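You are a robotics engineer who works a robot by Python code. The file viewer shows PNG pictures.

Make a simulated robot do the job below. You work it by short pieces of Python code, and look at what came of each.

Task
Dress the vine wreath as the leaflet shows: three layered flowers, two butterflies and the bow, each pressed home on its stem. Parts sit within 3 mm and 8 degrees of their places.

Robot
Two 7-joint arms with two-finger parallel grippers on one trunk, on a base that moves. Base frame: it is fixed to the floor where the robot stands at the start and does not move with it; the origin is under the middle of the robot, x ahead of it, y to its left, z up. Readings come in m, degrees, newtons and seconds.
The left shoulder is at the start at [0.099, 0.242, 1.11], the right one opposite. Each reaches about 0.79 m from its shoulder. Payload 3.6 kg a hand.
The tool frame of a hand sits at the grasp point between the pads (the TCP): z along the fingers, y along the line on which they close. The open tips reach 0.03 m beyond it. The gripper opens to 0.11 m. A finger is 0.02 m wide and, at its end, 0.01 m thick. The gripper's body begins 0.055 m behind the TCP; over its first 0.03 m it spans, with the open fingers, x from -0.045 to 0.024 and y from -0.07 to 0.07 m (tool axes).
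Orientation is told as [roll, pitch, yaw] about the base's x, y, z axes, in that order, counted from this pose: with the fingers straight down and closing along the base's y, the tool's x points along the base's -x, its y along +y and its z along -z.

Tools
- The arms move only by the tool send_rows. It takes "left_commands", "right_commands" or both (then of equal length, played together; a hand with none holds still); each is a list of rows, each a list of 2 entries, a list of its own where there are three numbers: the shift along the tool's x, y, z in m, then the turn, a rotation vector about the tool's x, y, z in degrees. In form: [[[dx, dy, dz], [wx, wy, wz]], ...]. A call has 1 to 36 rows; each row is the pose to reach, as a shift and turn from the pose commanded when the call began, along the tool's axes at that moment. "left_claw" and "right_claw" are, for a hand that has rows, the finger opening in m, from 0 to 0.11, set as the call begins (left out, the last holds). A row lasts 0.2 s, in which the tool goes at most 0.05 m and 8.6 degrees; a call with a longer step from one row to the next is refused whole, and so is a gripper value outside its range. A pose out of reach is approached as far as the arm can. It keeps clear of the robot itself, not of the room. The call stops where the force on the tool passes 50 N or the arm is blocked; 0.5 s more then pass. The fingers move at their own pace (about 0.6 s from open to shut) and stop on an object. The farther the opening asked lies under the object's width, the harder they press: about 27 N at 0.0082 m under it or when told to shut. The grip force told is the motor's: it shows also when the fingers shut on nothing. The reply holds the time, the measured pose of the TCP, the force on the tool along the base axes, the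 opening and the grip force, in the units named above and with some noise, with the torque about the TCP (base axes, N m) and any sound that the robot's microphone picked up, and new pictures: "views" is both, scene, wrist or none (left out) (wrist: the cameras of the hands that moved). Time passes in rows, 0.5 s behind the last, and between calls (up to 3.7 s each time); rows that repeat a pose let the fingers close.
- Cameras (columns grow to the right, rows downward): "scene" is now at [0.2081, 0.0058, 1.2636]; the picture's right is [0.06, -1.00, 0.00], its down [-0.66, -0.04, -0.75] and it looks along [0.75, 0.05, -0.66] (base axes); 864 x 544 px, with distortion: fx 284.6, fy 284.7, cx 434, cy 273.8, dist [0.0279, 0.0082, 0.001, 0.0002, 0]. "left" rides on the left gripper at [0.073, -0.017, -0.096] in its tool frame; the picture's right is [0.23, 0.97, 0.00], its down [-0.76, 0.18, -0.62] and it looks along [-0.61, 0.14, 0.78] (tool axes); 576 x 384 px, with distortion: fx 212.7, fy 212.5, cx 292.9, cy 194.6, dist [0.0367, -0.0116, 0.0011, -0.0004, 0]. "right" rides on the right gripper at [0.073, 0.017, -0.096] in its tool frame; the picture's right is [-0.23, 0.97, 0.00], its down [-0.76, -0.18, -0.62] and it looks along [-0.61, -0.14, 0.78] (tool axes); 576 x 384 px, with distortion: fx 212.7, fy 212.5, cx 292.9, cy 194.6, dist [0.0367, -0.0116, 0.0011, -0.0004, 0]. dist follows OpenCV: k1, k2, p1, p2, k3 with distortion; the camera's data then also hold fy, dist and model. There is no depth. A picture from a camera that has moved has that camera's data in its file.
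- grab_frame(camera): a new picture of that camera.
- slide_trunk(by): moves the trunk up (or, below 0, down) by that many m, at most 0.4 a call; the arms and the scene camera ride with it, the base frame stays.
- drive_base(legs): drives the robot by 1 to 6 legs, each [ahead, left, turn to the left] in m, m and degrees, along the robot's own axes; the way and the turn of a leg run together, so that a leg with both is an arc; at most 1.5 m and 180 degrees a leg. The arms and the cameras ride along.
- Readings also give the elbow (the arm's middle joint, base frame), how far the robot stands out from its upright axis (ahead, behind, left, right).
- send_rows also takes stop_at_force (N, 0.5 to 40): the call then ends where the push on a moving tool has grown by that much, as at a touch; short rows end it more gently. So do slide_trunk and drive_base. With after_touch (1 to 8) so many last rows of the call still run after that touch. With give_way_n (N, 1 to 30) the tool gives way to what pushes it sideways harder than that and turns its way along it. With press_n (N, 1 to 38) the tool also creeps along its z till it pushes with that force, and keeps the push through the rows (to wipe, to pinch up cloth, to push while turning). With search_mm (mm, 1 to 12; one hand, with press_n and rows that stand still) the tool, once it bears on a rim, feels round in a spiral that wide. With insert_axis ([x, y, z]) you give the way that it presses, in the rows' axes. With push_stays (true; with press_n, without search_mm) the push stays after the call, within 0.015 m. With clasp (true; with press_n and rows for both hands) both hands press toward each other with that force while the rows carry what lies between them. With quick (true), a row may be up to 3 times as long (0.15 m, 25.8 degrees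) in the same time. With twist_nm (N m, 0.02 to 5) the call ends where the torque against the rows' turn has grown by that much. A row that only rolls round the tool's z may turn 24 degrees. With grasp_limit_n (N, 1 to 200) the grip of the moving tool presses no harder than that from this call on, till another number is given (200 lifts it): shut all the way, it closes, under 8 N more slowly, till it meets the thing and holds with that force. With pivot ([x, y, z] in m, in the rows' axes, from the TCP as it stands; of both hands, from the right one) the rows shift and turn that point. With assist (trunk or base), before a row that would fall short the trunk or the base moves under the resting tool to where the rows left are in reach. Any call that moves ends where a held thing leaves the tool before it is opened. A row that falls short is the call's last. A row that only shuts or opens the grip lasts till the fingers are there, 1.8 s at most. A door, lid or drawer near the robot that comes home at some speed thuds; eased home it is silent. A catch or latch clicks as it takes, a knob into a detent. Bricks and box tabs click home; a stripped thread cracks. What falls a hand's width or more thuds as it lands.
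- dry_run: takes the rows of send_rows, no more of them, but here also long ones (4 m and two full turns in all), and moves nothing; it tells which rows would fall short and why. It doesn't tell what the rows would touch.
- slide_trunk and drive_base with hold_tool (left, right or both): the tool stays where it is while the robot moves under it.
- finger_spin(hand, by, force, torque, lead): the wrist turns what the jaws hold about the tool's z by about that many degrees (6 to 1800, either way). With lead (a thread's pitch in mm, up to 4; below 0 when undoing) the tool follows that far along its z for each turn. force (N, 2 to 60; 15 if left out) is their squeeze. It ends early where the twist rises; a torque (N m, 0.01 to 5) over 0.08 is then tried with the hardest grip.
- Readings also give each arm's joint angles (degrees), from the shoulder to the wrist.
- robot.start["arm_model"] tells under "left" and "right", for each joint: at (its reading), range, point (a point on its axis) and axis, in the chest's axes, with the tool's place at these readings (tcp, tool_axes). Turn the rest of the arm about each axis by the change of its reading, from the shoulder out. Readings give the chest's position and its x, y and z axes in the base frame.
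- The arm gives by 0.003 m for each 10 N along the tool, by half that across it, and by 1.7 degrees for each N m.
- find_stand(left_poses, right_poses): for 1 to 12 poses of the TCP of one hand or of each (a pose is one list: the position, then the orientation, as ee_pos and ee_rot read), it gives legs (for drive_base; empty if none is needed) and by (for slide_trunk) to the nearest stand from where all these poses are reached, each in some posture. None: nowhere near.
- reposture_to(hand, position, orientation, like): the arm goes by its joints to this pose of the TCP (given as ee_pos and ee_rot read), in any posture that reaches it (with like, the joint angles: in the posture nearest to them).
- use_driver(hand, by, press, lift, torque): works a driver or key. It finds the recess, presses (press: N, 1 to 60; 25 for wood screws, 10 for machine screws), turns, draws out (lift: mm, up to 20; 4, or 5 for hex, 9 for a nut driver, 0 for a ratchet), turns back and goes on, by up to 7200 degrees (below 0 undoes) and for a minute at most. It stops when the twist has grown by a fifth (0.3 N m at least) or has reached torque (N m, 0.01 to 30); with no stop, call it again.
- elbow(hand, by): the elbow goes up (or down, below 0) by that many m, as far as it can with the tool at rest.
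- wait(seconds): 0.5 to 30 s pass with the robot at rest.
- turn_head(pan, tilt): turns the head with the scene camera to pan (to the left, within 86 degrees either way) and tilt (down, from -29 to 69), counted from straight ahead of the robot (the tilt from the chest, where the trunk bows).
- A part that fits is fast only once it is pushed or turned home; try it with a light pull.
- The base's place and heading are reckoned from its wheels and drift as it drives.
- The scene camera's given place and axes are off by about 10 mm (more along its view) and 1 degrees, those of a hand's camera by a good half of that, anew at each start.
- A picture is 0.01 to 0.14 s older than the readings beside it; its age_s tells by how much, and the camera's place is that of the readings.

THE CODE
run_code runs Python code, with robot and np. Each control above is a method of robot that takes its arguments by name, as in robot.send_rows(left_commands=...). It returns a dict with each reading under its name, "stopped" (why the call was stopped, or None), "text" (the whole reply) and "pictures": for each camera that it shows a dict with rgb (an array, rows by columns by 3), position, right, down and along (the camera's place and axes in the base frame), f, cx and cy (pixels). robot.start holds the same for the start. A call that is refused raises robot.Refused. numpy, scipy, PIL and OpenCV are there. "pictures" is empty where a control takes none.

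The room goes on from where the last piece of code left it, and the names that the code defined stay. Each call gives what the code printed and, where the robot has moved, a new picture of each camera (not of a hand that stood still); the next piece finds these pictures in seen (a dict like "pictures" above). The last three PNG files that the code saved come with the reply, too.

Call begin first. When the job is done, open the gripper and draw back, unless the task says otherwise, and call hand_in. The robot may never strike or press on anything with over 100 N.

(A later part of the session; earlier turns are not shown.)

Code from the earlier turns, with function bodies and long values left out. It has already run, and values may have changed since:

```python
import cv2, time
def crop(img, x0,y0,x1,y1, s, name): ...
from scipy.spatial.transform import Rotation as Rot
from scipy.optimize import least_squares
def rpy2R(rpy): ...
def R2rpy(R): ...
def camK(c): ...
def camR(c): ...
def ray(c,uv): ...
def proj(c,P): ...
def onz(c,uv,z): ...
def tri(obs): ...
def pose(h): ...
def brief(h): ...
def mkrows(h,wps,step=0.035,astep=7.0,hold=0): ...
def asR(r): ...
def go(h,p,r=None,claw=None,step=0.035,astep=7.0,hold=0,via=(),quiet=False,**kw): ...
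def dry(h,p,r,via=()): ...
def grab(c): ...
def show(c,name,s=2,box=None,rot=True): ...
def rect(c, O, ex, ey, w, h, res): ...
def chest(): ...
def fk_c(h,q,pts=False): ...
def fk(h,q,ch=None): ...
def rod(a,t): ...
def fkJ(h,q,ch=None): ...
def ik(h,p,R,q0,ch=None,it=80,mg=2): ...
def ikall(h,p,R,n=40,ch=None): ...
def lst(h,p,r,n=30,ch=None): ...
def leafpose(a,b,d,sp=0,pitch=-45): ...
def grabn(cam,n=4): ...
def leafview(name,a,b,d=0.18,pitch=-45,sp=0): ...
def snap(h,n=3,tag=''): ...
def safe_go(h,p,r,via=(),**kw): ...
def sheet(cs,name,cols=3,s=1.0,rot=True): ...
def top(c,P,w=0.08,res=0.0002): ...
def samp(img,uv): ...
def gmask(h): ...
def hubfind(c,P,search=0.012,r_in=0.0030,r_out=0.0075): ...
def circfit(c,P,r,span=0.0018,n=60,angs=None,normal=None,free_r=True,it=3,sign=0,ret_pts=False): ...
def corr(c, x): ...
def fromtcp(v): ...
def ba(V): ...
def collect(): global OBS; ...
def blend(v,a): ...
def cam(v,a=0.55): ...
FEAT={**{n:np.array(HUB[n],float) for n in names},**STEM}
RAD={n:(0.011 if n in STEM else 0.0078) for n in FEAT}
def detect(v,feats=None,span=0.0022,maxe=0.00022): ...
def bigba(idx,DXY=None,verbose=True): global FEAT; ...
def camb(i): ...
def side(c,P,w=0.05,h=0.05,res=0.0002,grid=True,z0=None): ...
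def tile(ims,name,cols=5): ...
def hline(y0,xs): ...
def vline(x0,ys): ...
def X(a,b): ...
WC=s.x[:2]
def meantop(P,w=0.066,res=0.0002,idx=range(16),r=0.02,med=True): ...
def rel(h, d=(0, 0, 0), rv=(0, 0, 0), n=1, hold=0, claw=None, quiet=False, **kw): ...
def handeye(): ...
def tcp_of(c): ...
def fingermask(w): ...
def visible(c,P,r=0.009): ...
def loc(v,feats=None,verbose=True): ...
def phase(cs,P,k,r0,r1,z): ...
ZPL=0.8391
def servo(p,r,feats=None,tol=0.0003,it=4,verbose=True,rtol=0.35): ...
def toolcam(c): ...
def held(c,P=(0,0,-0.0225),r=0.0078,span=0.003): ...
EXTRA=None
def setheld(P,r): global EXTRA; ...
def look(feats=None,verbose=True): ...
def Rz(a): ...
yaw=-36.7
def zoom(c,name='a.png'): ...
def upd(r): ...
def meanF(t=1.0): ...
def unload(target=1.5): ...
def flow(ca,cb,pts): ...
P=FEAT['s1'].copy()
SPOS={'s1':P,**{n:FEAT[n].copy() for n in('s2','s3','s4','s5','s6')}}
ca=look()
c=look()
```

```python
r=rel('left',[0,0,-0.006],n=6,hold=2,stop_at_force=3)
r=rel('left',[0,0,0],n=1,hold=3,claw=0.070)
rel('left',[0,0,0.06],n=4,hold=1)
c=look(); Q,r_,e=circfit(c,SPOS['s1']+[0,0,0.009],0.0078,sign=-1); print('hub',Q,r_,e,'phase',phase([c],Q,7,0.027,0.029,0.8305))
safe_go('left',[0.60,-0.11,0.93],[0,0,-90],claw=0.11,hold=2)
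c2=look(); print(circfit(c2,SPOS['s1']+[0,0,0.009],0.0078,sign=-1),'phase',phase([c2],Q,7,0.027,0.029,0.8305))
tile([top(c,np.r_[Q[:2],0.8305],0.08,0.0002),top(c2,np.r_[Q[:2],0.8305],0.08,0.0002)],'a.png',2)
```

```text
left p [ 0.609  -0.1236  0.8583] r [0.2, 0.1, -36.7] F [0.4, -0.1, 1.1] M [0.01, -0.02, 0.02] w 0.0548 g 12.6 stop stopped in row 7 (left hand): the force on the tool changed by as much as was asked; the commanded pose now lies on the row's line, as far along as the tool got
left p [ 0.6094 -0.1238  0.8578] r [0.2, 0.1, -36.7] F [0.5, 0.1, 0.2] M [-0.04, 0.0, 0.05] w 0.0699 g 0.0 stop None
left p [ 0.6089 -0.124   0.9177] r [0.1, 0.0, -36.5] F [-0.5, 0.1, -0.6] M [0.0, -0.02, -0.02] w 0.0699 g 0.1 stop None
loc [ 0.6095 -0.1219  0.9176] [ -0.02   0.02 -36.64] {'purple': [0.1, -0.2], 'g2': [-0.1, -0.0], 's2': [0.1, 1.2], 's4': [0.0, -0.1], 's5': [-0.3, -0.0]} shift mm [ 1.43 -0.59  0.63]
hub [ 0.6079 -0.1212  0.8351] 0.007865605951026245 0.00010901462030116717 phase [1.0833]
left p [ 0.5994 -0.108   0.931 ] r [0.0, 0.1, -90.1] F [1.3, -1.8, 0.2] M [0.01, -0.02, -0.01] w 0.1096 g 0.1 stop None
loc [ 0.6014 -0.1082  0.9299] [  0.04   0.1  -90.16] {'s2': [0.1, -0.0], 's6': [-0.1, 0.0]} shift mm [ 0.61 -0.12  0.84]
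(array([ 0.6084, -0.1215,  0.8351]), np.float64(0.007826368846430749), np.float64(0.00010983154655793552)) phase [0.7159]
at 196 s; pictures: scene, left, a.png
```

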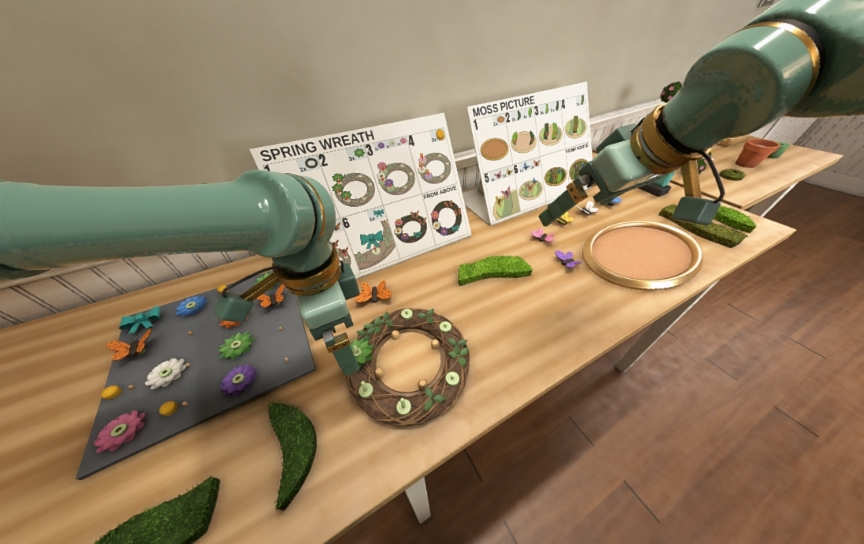

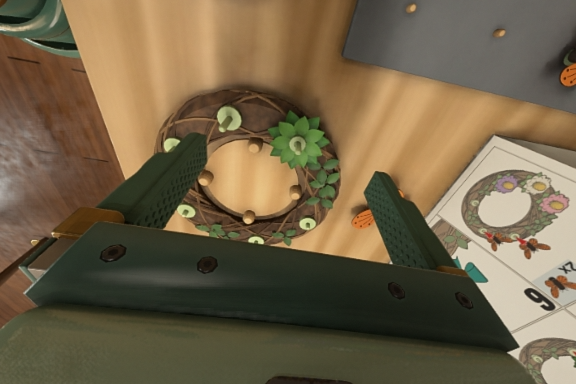

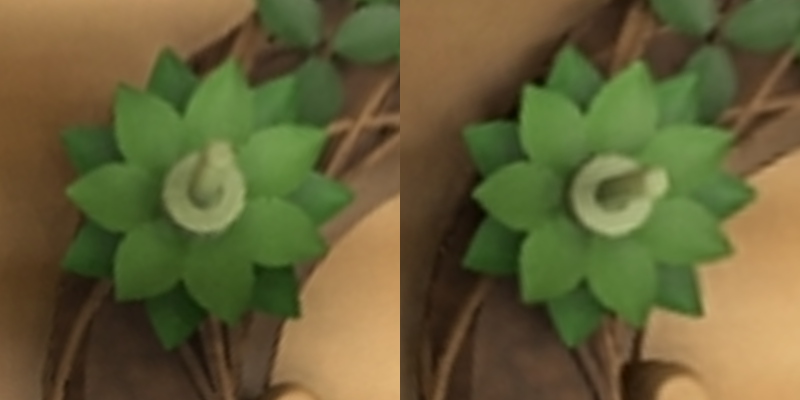

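```python
W0=np.r_[WC,0]; WL={n:SPOS[n]-W0 for n in SPOS}      # stems in the wreath's first pose
WST={n:(0.0,0.011) for n in WL}; WST['s1']=(0.009,0.0078)   # visible mark on each stem: height over the disc, radius
WP=np.zeros(3)
for n in WL: FEAT.pop(n,None)
PLATE=dict(FEAT)
def wpos(n,wp=None,mark=False):
    wp=WP if wp is None else wp
    return W0+np.r_[wp[:2],0]+Rz(np.degrees(wp[2]))@WL[n]+(np.array([0,0,WST[n][0]]) if mark else 0)
def setfeat(wp):
    FEAT.clear(); FEAT.update(PLATE)
    for n in WL:
        if WST[n] is not None: FEAT[n]=wpos(n,wp,True); RAD[n]=WST[n][1]
def locm(vs,feats=None,sw=(0.0007,0.0007,np.radians(0.5))):
    global WP
    c0=[cam(v) for v in vs]; x=np.zeros(3+6*len(vs)); x[:3]=WP
    for it in range(2):
        setfeat(x[:3]); cs=[corr(c,x[3+6*k:9+6*k]) for k,c in enumerate(c0)]
        dets=[detect(c,[n for n in FEAT if feats is None or n in feats]) for c in cs]
        def f(x):
            out=[(x[:3]-WP)/np.array(sw)]
            for k,c in enumerate(c0):
                d=x[3+6*k:9+6*k]; out.append(d/np.array([5e-4]*3+[np.radians(0.06)]*3))
                if dets[k]:
                    P=np.array([wpos(n,x[:3],True) if n in WL else FEAT[n] for n in dets[k]])
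                    sg=np.array([0.3 if (n in WL and WST[n][0]>0) else 0.1 for n in dets[k]])
                    out.append(((proj(corr(c,d),P)-np.array([o[0] for o in dets[k].values()]))/sg[:,None]).ravel())
            return np.concatenate(out)
        x=least_squares(f,x,x_scale=1e-3,loss='soft_l1',f_scale=2).x
    WP=x[:3].copy(); setfeat(WP); cs=[corr(c,x[3+6*k:9+6*k]) for k,c in enumerate(c0)]
    for c,d in zip(cs,dets): c['p'],c['R']=tcp_of(c); c['det']=d
    return cs
def rep(c): print('loc',c['p'],np.round(R2rpy(c['R']),2),{n:np.round(proj(c,FEAT[n])-c['det'][n][0],1).tolist() for n in c['det']},'wreath',np.round(WP[:2]*1e3,2),round(np.degrees(WP[2]),2))
def shot():
    v=snap('left',1)
    if EXTRA is not None: v['extra']=EXTRA
    return v
def look(feats=None,verbose=True):
    c=locm([shot()],feats)[0]
    if verbose: rep(c)
    return c
vs=[shot()]
safe_go('left',[0.59,-0.18,0.96],[0,0,-100],hold=2,quiet=True); vs.append(shot())
safe_go('left',[0.62,-0.13,0.99],[0,0,-30],hold=2,quiet=True); vs.append(shot())
for c in locm(vs,sw=(0.003,0.003,0.03)): rep(c)
```

```text
loc [ 0.6003 -0.1081  0.9302] [ -0.07   0.12 -90.07] {'s1': [0.5, -0.0], 's2': [-0.1, 0.1], 's6': [0.0, -0.1]} wreath [-1.13 -0.16] 0.29
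loc [ 0.5908 -0.1797  0.9599] [  -0.16   -0.26 -100.11] {'s1': [0.6, -0.1], 's2': [-0.0, -0.0], 's3': [-0.0, 0.0], 's5': [-0.0, -0.1], 's6': [0.0, 0.1]} wreath [-1.13 -0.16] 0.29
loc [ 0.6198 -0.1308  0.9904] [  0.28   0.14 -30.04] {'s1': [0.3, 0.5], 's5': [-0.0, -0.0], 's6': [0.0, -0.0]} wreath [-1.13 -0.16] 0.29
at 200 s; pictures: scene, left
```

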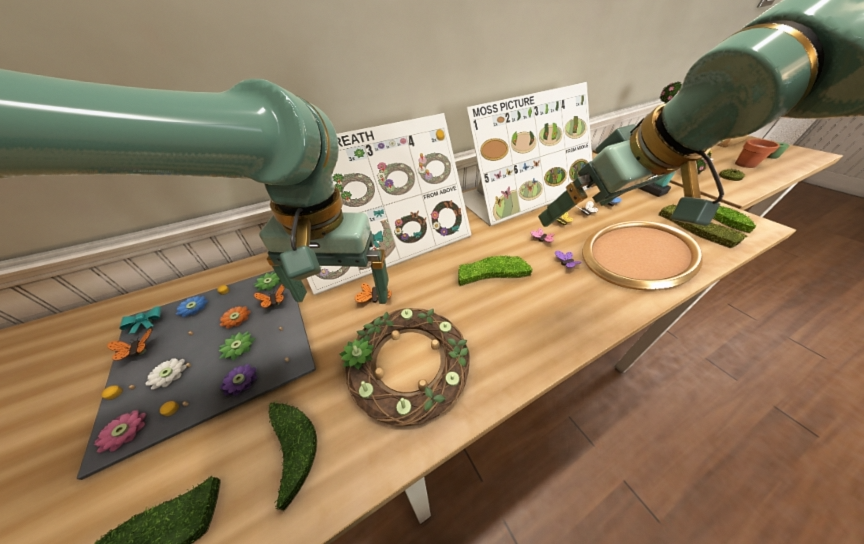

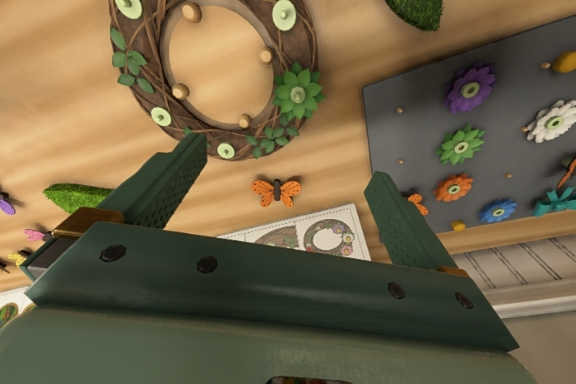

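```python
def servo(p,r,feats=None,tol=0.0005,it=3,verbose=True,rtol=0.5,ztol=0.0008):
    R=asR(r)
    for k in range(it+1):
        c=look(feats,verbose=False); pt=np.array(p() if callable(p) else p,float)
        e=pt-c['p']; er=Rot.from_matrix(R@c['R'].T).as_rotvec(degrees=True); c['e']=e
        if verbose: print(' err mm',np.round(e*1e3,2),'deg',np.round(er,2),list(c['det']))
        if (np.linalg.norm(e[:2])<tol and abs(e[2])<ztol and np.linalg.norm(er)<rtol) or k==it: return c
        assert np.linalg.norm(e)<0.009
        g=0.8 if np.linalg.norm(e[:2])<0.001 else 1
        rel('left',e*g,er if np.linalg.norm(er)>0.25 else (0,0,0),n=1,hold=2,quiet=True)
def travel(p,yaw,zs=0.93,claw=None,step=0.035):
    p0,R0_=pose('left'); y0=R2rpy(R0_)[2]
    if y0>70: y0-=360
    z=max(zs,p[2]); via=[]
    if p0[2]<zs-0.003: via.append(([p0[0],p0[1],zs],[0,0,y0]))
    k=int(np.ceil(abs(yaw-y0)/80)) or 1; z0=max(p0[2],zs)
    for i in range(1,k+1): t=i/k; via.append(([p0[0]+(p[0]-p0[0])*t,p0[1]+(p[1]-p0[1])*t,z0+(z-z0)*t],[0,0,y0+(yaw-y0)*t]))
    a=via[-1]
    ok=safe_go('left',a[0],a[1],via=via[:-1],claw=claw,step=step,astep=8,quiet=True); assert ok
    ok=safe_go('left',p,[0,0,yaw],step=0.02,hold=2,quiet=True); assert ok
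def pick_ring(n,yaw,opening,k,rph):
    P=PLATE[n].copy()
    travel([P[0],P[1],0.870],yaw,claw=opening)
    c=servo([P[0],P[1],0.870],[0,0,yaw],tol=0.0008,it=2)
    r=rel('left',np.r_[c['e'][:2],0.845-c['p'][2]],n=6,hold=2,stop_at_force=4,quiet=True); assert not r['stopped']
    c=servo([P[0],P[1],ZPL+0.0015],[0,0,yaw],tol=0.0007,it=3)
    rel('left',[0,0,0],n=1,hold=5,claw=0.0,grasp_limit_n=7,quiet=True)
    rel('left',[0,0,0],n=1,hold=2,claw=0.0,grasp_limit_n=16)
    del PLATE[n]; setfeat(WP); c=look(); hz=P[2]-c['p'][2]
    r=rel('left',[0,0,0.014],n=7,hold=1,stop_at_force=6); assert not r['stopped']
    rel('left',[0,0,0.04],n=3,hold=1,quiet=True)
    setheld([0,0,hz],0.03); c=look(); H=held(c,(0,0,hz)); setheld(H[0],0.03)
    d=toolcam(c); d['w']=0.11; d.pop('extra',None)
    print('held',H); zoom(c); return H[0],c
HP,c=pick_ring('g2',-11.5,0.072,7,None)
```

```text
err mm [-0.2  -0.73  1.57] deg [-0.37  0.3  -0.07] ['g2', 'orange', 'white']
 err mm [-0.03 -0.04 -0.61] deg [ 0.1   0.03 -0.07] ['g2', 'orange', 'white']
 err mm [-0.14  0.18 -4.05] deg [ 0.08 -0.   -0.08] ['g2', 'white']
 err mm [ 0.1  -0.05 -0.4 ] deg [ 0.09 -0.02 -0.13] ['g2', 'white']
left p [0.7398 0.0662 0.8409] r [0.0, 0.2, -11.4] F [-0.8, 0.6, 0.1] M [0.04, -0.01, -0.01] w 0.0536 g 15.8 stop None
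loc [0.7398 0.0671 0.8413] [ -0.03   0.19 -11.39] {'white': [0.0, -0.0]} wreath [-1.13 -0.16] 0.29
left p [0.7396 0.0677 0.8557] r [0.0, 0.1, -11.4] F [-1.0, 0.1, -0.3] M [0.02, -0.02, 0.02] w 0.0536 g 15.2 stop None
loc [0.7393 0.0677 0.896 ] [ -0.02   0.13 -11.48] {'purple': [0.0, 0.0], 'pink': [0.1, -0.1], 'white': [-0.2, 0.0]} wreath [-1.13 -0.16] 0.29
held (array([ 0.0004, -0.0002, -0.0232]), np.float64(0.007954369617671413), np.float64(1.2566563173832457e-05))
at 212 s; pictures: scene, left, a.png
```

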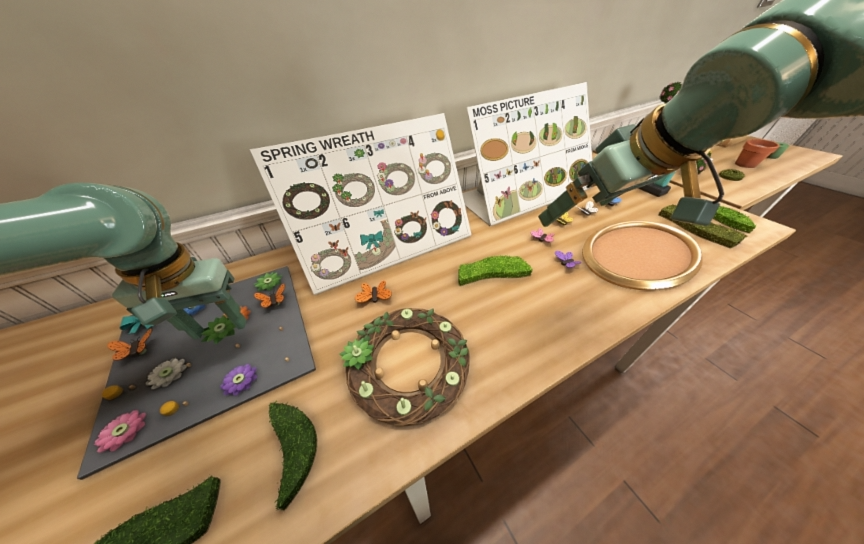

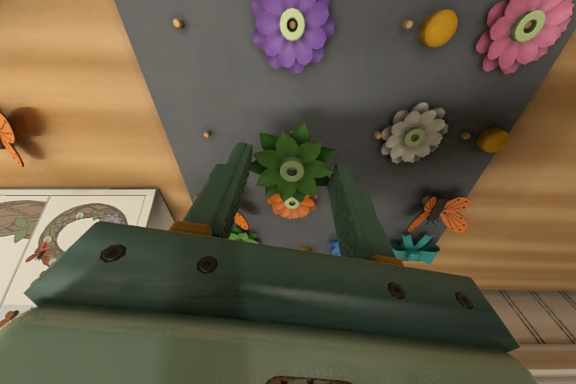

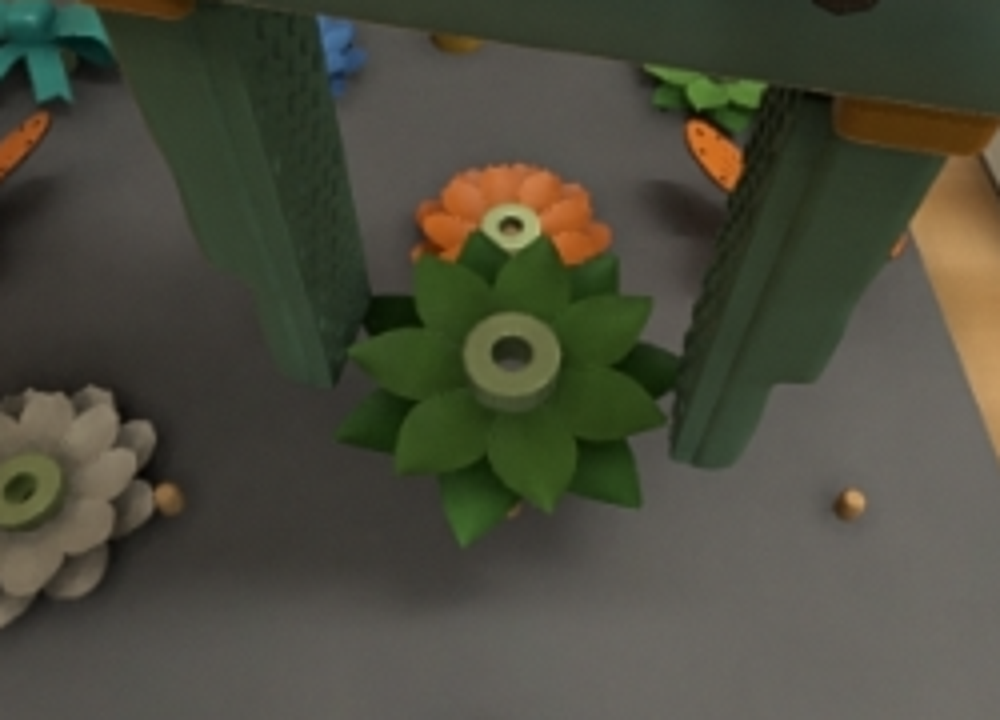

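```python
def hphase(c,HP,k,r0,r1,dz):
    d=toolcam(c); a=np.linspace(0,2*np.pi,360,endpoint=False); rr=np.linspace(r0,r1,5)
    Q=np.array(HP)+[0,0,dz]+rr[:,None,None]*np.c_[np.cos(a),np.sin(a),0*a][None]
    s=samp(d['rgb'],proj(d,Q.reshape(-1,3)).reshape(5,360,2)).mean(0)
    return a,s
def align(stem,yaw,HP,ztip,hb,gap=0.004):
    # hb: height of the part's underside in the hand frame
    tgt=lambda z: np.r_[(wpos(stem)-Rz(yaw)@np.r_[HP[:2],0])[:2],z]
    z=ztip-hb+gap
    travel(tgt(z+0.02),yaw,zs=0.935)
    c=servo(lambda:tgt(z+0.02),[0,0,yaw],tol=0.001,it=1,ztol=0.002)
    r=rel('left',np.r_[c['e'][:2],z-c['p'][2]+0.001],n=4,hold=2,quiet=True,stop_at_force=4); assert not r['stopped']
    c=servo(lambda:tgt(z),[0,0,yaw],tol=0.0005,it=4,ztol=0.0015)
    return c,tgt
def thread(stem,yaw,HP,level,opening):
    hb=HP[2]-0.009; zseat=0.8262+0.009*level-hb
    c,tgt=align(stem,yaw,HP,0.8545,hb)
    r=rel('left',[0,0,-0.013],n=11,hold=1,stop_at_force=4)
    c=look(); print('err',np.round((tgt(0)-c['p'])[:2]*1e3,2),held(c,HP)); zoom(c,'a.png')
    if r['stopped']: return False
    d=zseat-0.003-c['p'][2]
    r=rel('left',[0,0,d],n=int(abs(d)/0.0012)+1,hold=2,stop_at_force=4)
    c=look(); print('over seat mm',round((c['p'][2]-zseat)*1e3,2),'err',np.round((tgt(0)-c['p'])[:2]*1e3,2)); zoom(c,'b.png')
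    if abs(c['p'][2]-zseat)>0.0012: return False
    rel('left',[0,0,-0.003],n=4,hold=2); F=meanF(0.6)
    rel('left',[0,0,0.0026],n=2,hold=1,quiet=True)
    rel('left',[0,0,0],n=1,hold=3,claw=opening); setheld(None,0)
    WST[stem]=(0.009*(level+1),0.0078); setfeat(WP)
    rel('left',[0,0,0.06],n=4,hold=1,quiet=True)
    c=look(); return True
print(thread('s2',-165.1,HP,0,0.069))
```

```text
err mm [-1.12  0.03 -0.86] deg [-0.2  -0.16  0.19] ['s1', 's5', 's6']
 err mm [-0.4  -0.44 -0.1 ] deg [ 0.14  0.3  -0.42] ['s1', 's5', 's6']
 err mm [-0.02  0.52 -0.86] deg [ 0.1   0.24 -0.39] ['s1', 's5', 's6']
 err mm [ 0.25  0.23 -0.48] deg [0.07 0.17 0.12] ['s1', 's5', 's6']
left p [ 0.5402 -0.1145  0.8791] r [0.1, 0.2, -165.2] F [0.5, -0.7, 0.4] M [-0.01, -0.02, 0.02] w 0.0536 g 15.5 stop None
loc [ 0.5411 -0.1148  0.8781] [   0.09    0.15 -165.2 ] {'s1': [0.2, -1.3], 's3': [0.1, 0.1], 's5': [0.0, 0.1], 's6': [-0.1, -0.0]} wreath [-1.14 -0.06] 0.51
err [-0.3 -0.5] (array([ 0.0006, -0.0001, -0.0232]), np.float64(0.007936848873448438), np.float64(9.37731383000647e-05))
left p [ 0.5408 -0.1165  0.8576] r [0.1, 0.2, -165.2] F [-0.7, 0.2, 2.1] M [0.03, 0.01, 0.04] w 0.0536 g 15.3 stop stopped in row 19 (left hand): the force on the tool changed by as much as was asked; the commanded pose now lies on the row's line, as far along as the tool got
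loc [ 0.5413 -0.116   0.8586] [   0.05    0.13 -165.22] {'s1': [-0.2, -1.1], 's3': [0.1, 0.1], 's5': [-0.1, 0.0]} wreath [-1.08 -0.44] 0.56
over seat mm 0.23 err [-0.59  0.24]
left p [ 0.5405 -0.1164  0.8576] r [0.2, 0.3, -165.2] F [2.5, 0.1, 7.9] M [0.09, -0.02, -0.01] w 0.0536 g 15.3 stop None
mean F [1.36, -0.03, 6.94] p [0.5404, -0.1164, 0.8575] w 0.0536
left p [ 0.5397 -0.1142  0.8577] r [0.1, 0.2, -165.2] F [0.2, -0.4, 0.1] M [0.0, 0.0, -0.02] w 0.0691 g 0.0 stop None
loc [ 0.5414 -0.1152  0.9185] [   0.17    0.17 -165.19] {'s1': [0.1, -0.9], 's2': [0.1, -0.3], 's3': [0.1, 0.1], 's5': [-0.0, 0.0], 's6': [-0.0, -0.0]} wreath [-1.38 -0.02] 0.53
True
at 233 s; pictures: scene, left, a.png, b.png
```

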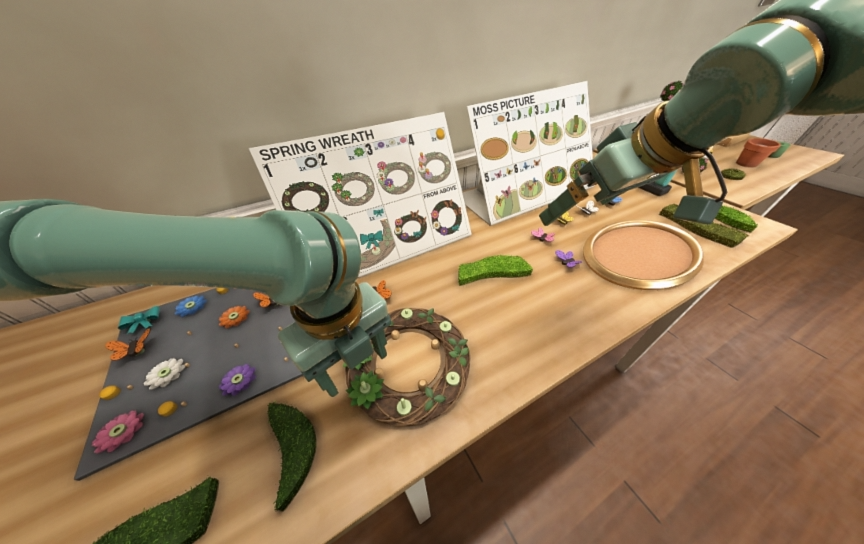

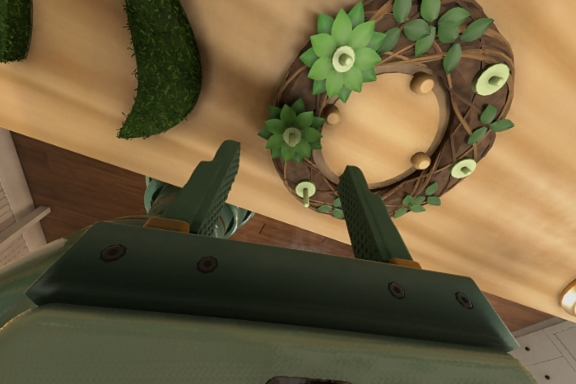

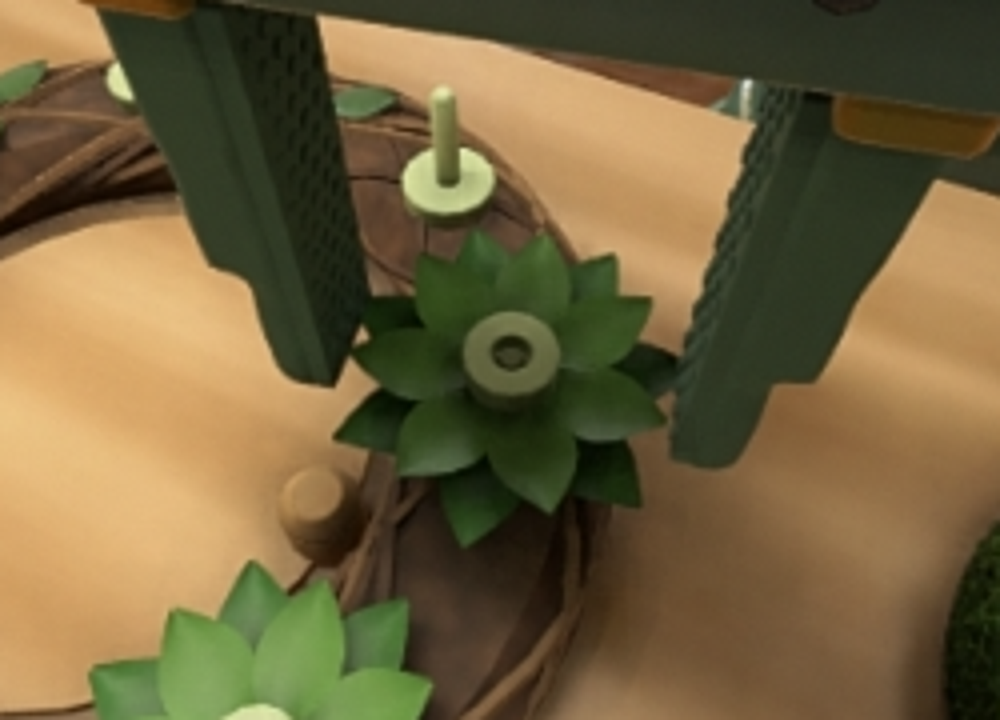

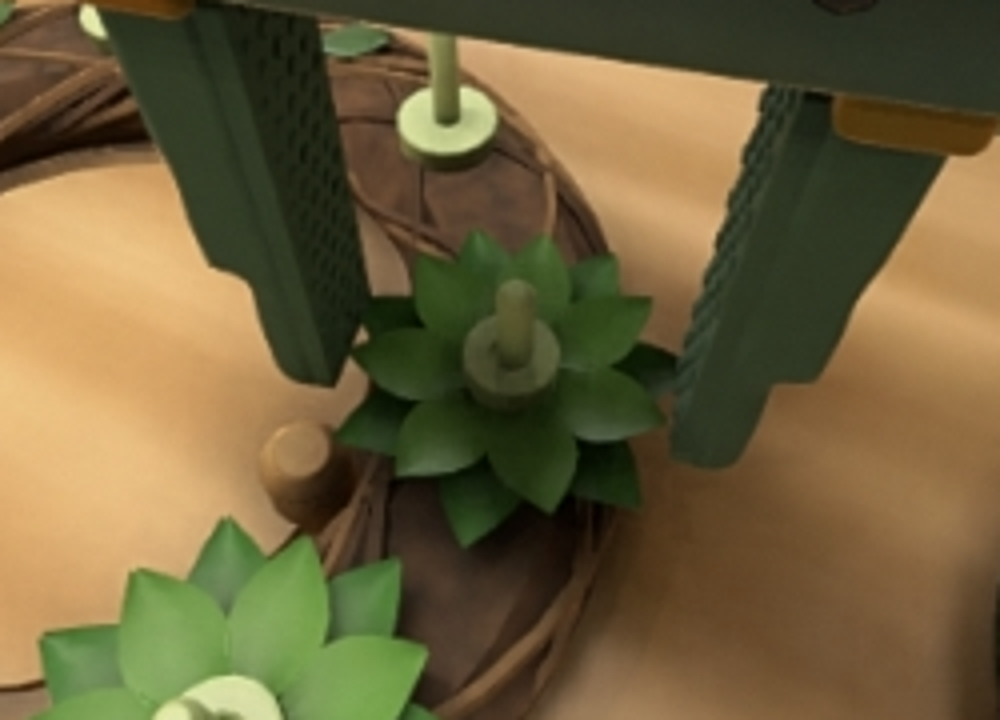

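```python
FAR=[]
travel([0.80,0.05,0.93],-20,zs=0.95,claw=0.11); FAR.append(shot())
for p,r in [([0.87,0.05,0.92],[0,0,0]),([0.86,0.05,0.92],[0,0,-50]),([0.86,0.05,0.92],[0,0,-95]),([0.84,0.08,0.93],[0,0,-140]),([0.84,0.16,0.92],[0,0,-180]),([0.85,0.20,0.92],[0,0,-110]),([0.86,0.21,0.92],[0,0,-40]),([0.87,0.20,0.92],[0,0,10])]:
    if safe_go('left',p,r,hold=3,quiet=True): FAR.append(shot())
FC=locm(FAR)
for c in FC: rep(c)
sheet(FAR,'a.png')
```

```text
loc [0.8004 0.0506 0.9316] [  0.01  -0.18 -20.1 ] {'orange': [-0.0, -0.0], 'g3': [0.0, -0.0]} wreath [-1.38 -0.02] 0.53
loc [0.8696 0.0493 0.9205] [-0.25  0.09  0.22] {'orange': [0.0, 0.1], 'g3': [-0.1, -0.1]} wreath [-1.38 -0.02] 0.53
loc [0.8612 0.0491 0.9192] [  0.01   0.04 -50.02] {'orange': [0.0, -0.1], 'blue': [-0.1, 0.0], 'g3': [0.1, 0.1]} wreath [-1.38 -0.02] 0.53
loc [0.8621 0.0498 0.9222] [  0.12  -0.15 -95.16] {'purple': [0.0, -0.1], 'orange': [-0.1, 0.1], 'g3': [0.1, -0.0]} wreath [-1.38 -0.02] 0.53
loc [0.8404 0.0795 0.93  ] [   0.19    0.05 -140.19] {'purple': [-0.0, -0.0], 'pink': [0.0, 0.0], 'orange': [-0.0, 0.0], 'g3': [0.1, -0.0]} wreath [-1.38 -0.02] 0.53
loc [0.8404 0.1601 0.921 ] [   0.04    0.09 -179.71] {'blue': [-0.0, -0.0], 'g3': [0.0, 0.0]} wreath [-1.38 -0.02] 0.53
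loc [0.8514 0.2006 0.9214] [  -0.2     0.11 -110.16] {'pink': [-0.0, -0.0], 'orange': [0.1, -0.0], 'blue': [-0.0, 0.1]} wreath [-1.38 -0.02] 0.53
loc [0.8618 0.2086 0.9197] [ -0.    -0.15 -39.97] {'blue': [0.0, -0.0]} wreath [-1.38 -0.02] 0.53
loc [0.8707 0.2007 0.9202] [ 0.13  0.16 10.21] {'blue': [0.0, -0.0], 'g3': [-0.0, 0.0]} wreath [-1.38 -0.02] 0.53
at 256 s; pictures: scene, left, a.png
```

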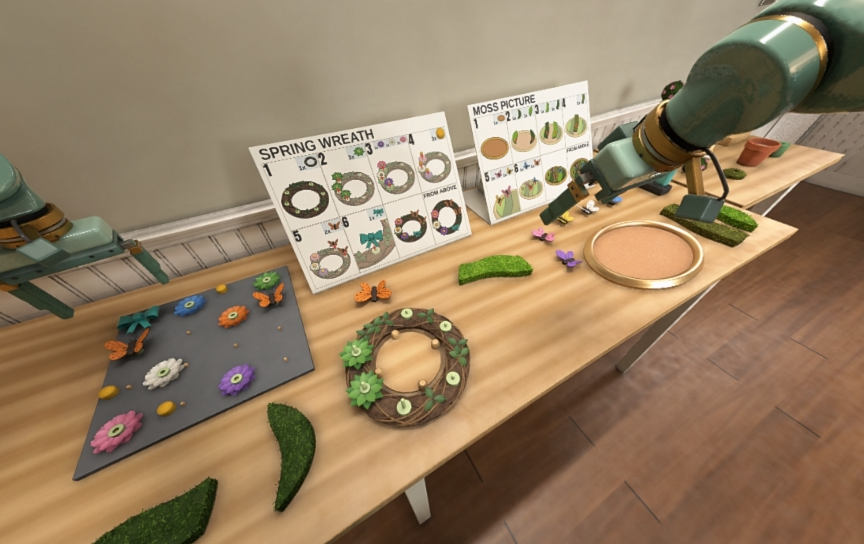

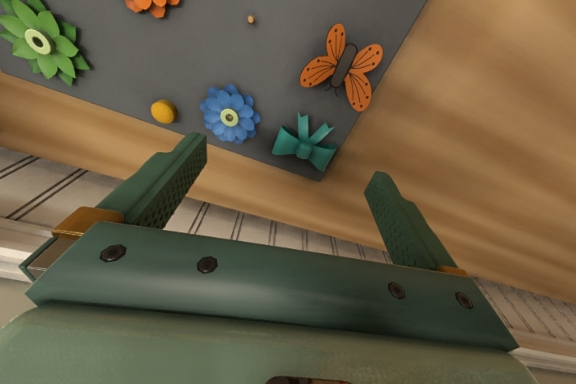

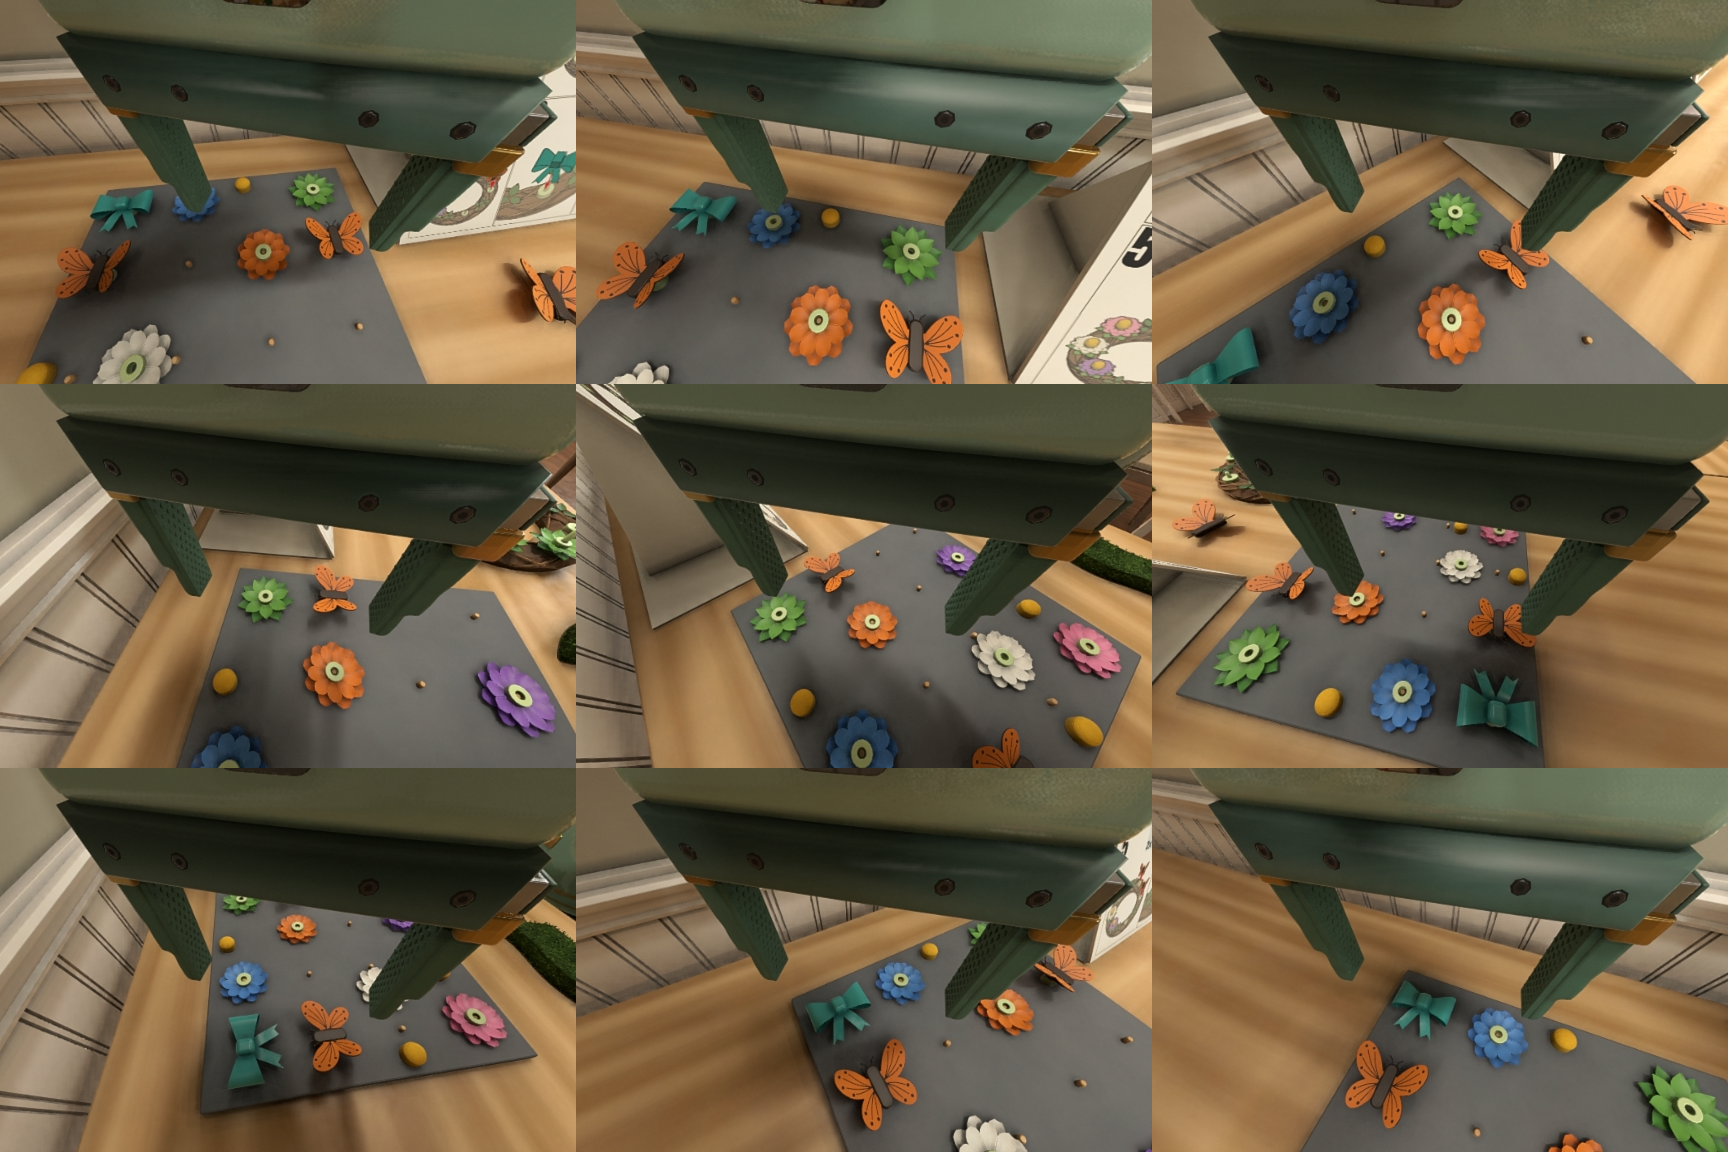

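```python
ALL=[camb(i) for i in range(16)]+FC
def meantop(P,w=0.066,res=0.0002,cs=None,r=0.02,med=True,dmax=0.26):
    N=int(round(w/res)); P=np.array(P,float); ims=[top(c,P,w,res)[:N,:N].astype(float) for c in (cs or ALL) if visible(c,P,r) and np.linalg.norm(c['position']-P)<dmax]
    if not ims: return np.zeros((N,N,3),np.uint8)
    im=(np.median(ims,0) if med else np.mean(ims,0)).astype(np.uint8); cv2.putText(im,'%d z%.0f'%(len(ims),P[2]*1e3),(3,14),0,0.45,(255,255,255),1); im[N//2,::6]=255; im[::6,N//2]=255; return im
def peg(i,j): return np.array([0.6669,-0.0083])+Rz(1.45)[:2,:2]@np.array([i,j])*0.0737
print(peg(2,0),peg(2,3),peg(3,3),peg(2,1),peg(3,2),peg(0,3))
ims=[]
for P in (peg(2,0),peg(2,3),peg(3,3)):
    for z in(0.822,0.826,0.830,0.834,0.840): ims.append(meantop(np.r_[P,z],0.0825,0.00025))
tile(ims,'a.png')
print('g3 phase',phase(FC,PLATE['g3'],7,0.027,0.029,0.8135))
g=[circfit(c,PLATE['g3'],0.0078,sign=-1)[0] for c in FC if visible(c,PLATE['g3'])]; print(np.median(g,0))
print('leaflet corner',tri([(FC[3],(575-334,383-173)),(FC[4],(575-231,383-166)),(FC[5],(575-94,383-194)),(FC[0],(575-400,383-243))]))
print('stand back corner',onz(FC[4],(575-77,383-243),0.803),'wall',onz(FC[3],(575-145,383-240),0.803),onz(FC[6],(575-120,383-270),0.803))
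```

```text
[ 0.8143 -0.0046] [0.8087 0.2165] [0.8823 0.2183] [0.8124 0.0691] [0.8842 0.1446] [0.6613 0.2127]
g3 phase [13.795  13.9116 13.7904]
[0.8876 0.0007 0.8177]
leaflet corner (array([ 0.8102, -0.0826,  0.8021]), [array([ 1.6, -0.3]), array([-0.3,  1.6]), array([ 0.2, -0.1]), array([ 0.8, -1. ])])
stand back corner [ 1.0009 -0.0749  0.803 ] wall [1.0094 0.0441 0.803 ] [1.0057 0.1876 0.803 ]
at 256 s; pictures: a.png
```

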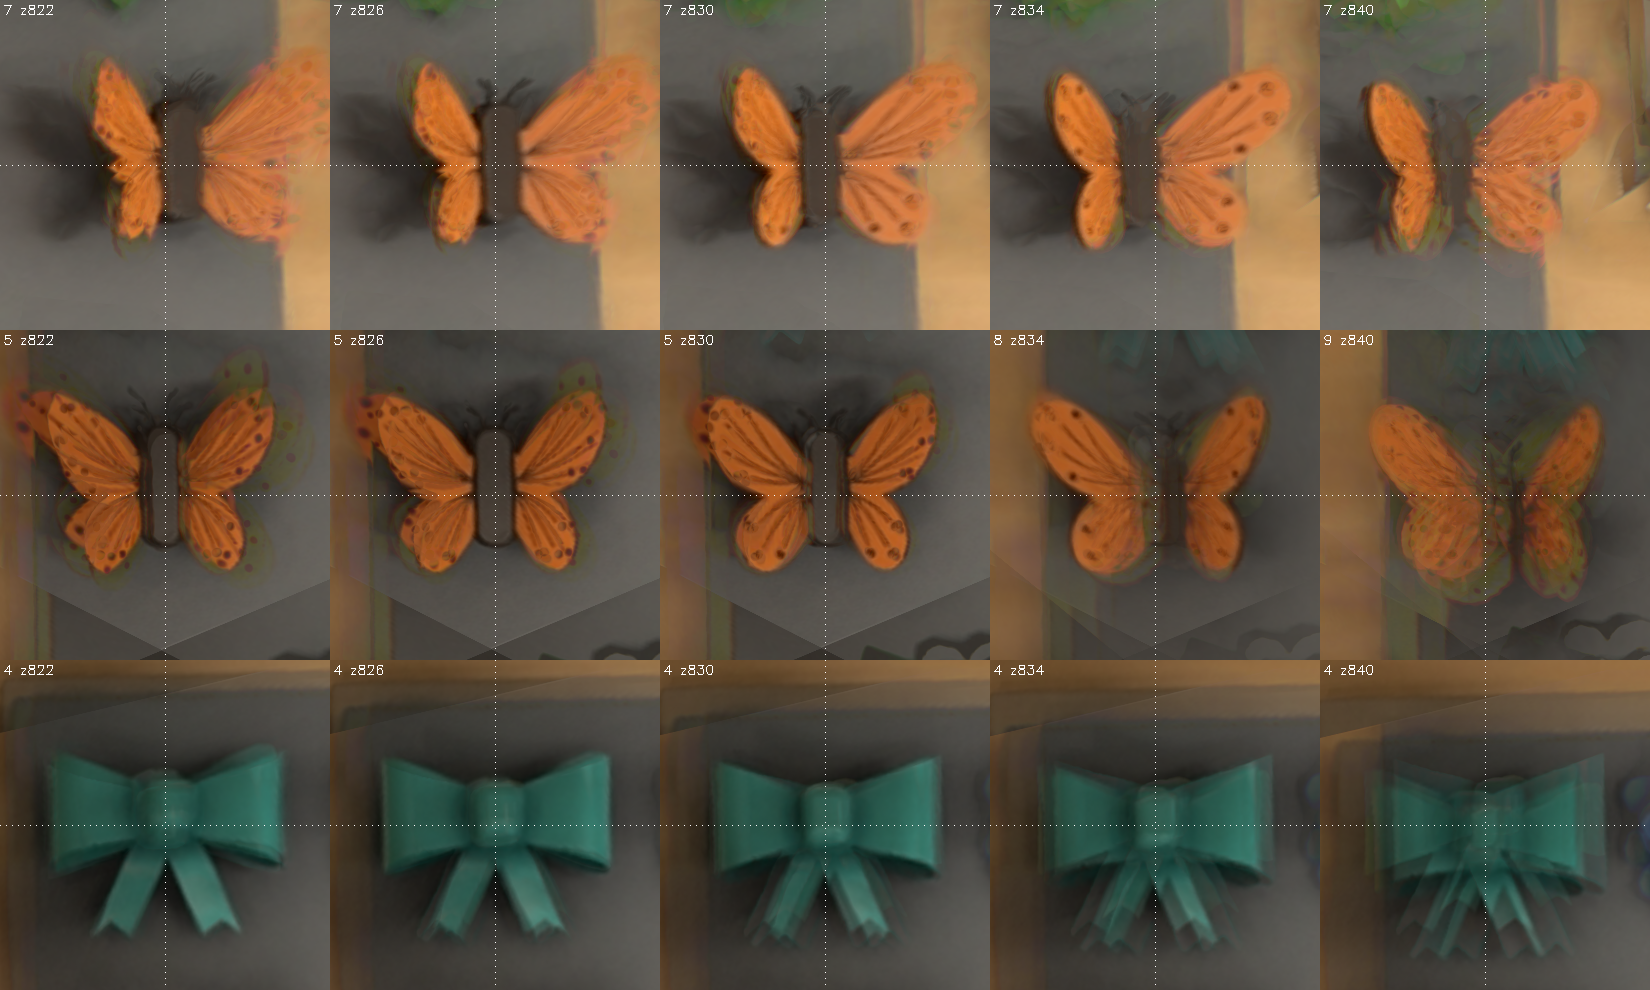

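```python
def pick_ring(n,yaw,opening,pre=None,lift=0.04):
    P=PLATE[n].copy()
    if pre is not None:
        travel([P[0]+pre[0],P[1]+pre[1],0.885],yaw,claw=opening); safe_go('left',[P[0],P[1],0.875],[0,0,yaw],step=0.01,hold=2,quiet=True,stop_at_force=4)
    else: travel([P[0],P[1],0.872],yaw,claw=opening)
    c=servo([P[0],P[1],0.872],[0,0,yaw],tol=0.0008,it=2,ztol=0.002)
    r=rel('left',np.r_[c['e'][:2],0.845-c['p'][2]],n=8,hold=2,stop_at_force=3,quiet=True); assert not r['stopped']
    c=servo([P[0],P[1],ZPL+0.0015],[0,0,yaw],tol=0.0007,it=3); zoom(c,'b.png')
    rel('left',[0,0,0],n=1,hold=5,claw=0.0,grasp_limit_n=7,quiet=True)
    rel('left',[0,0,0],n=1,hold=2,claw=0.0,grasp_limit_n=16)
    del PLATE[n]; setfeat(WP); c=look(); hz=P[2]-c['p'][2]
    r=rel('left',[0,0,0.014],n=7,hold=1,stop_at_force=6); assert not r['stopped']
    r=rel('left',[0,0,lift],n=3,hold=1,quiet=True,stop_at_force=4); assert not r['stopped']
    setheld([0,0,hz],0.03); c=look(); H=held(c,(0,0,hz)); setheld(H[0],0.03)
    print('held',H); zoom(c); return H[0],c
PLATE['g3']=np.array([0.8876,0.0007,0.8179]); setfeat(WP)
HP,c=pick_ring('g3',-45,0.069,pre=(-0.01,0.03),lift=0.03)
```

```text
err mm [-0.35  0.29 -4.37] deg [ 0.06 -0.03 -0.13] ['g3']
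 err mm [-0.13  0.41 -0.36] deg [ 0.06 -0.   -0.21] ['g3']
 err mm [-0.32 -0.86 -4.08] deg [ 0.01 -0.02 -0.17] ['g3']
 err mm [ 0.63  0.15 -0.63] deg [ 0.   -0.03 -0.13] ['g3']
left p [0.8876 0.0011 0.8408] r [0.0, 0.0, -44.8] F [0.0, -0.8, 0.9] M [0.0, 0.02, 0.03] w 0.0552 g 15.5 stop None
loc [0.8873 0.001  0.8411] [ -0.02   0.04 -44.82] {} wreath [-1.38 -0.02] 0.53
left p [0.8869 0.0001 0.8564] r [0.0, 0.0, -44.8] F [0.2, 0.5, -0.5] M [-0.02, -0.04, 0.01] w 0.0552 g 15.4 stop None
loc [0.8881 0.0004 0.8861] [ -0.01   0.   -44.81] {} wreath [-1.38 -0.02] 0.53
held (array([-0.0002, -0.0001, -0.0232]), np.float64(0.00800297627430675), np.float64(8.656379057871079e-05))
at 272 s; pictures: scene, left, b.png, a.png
```

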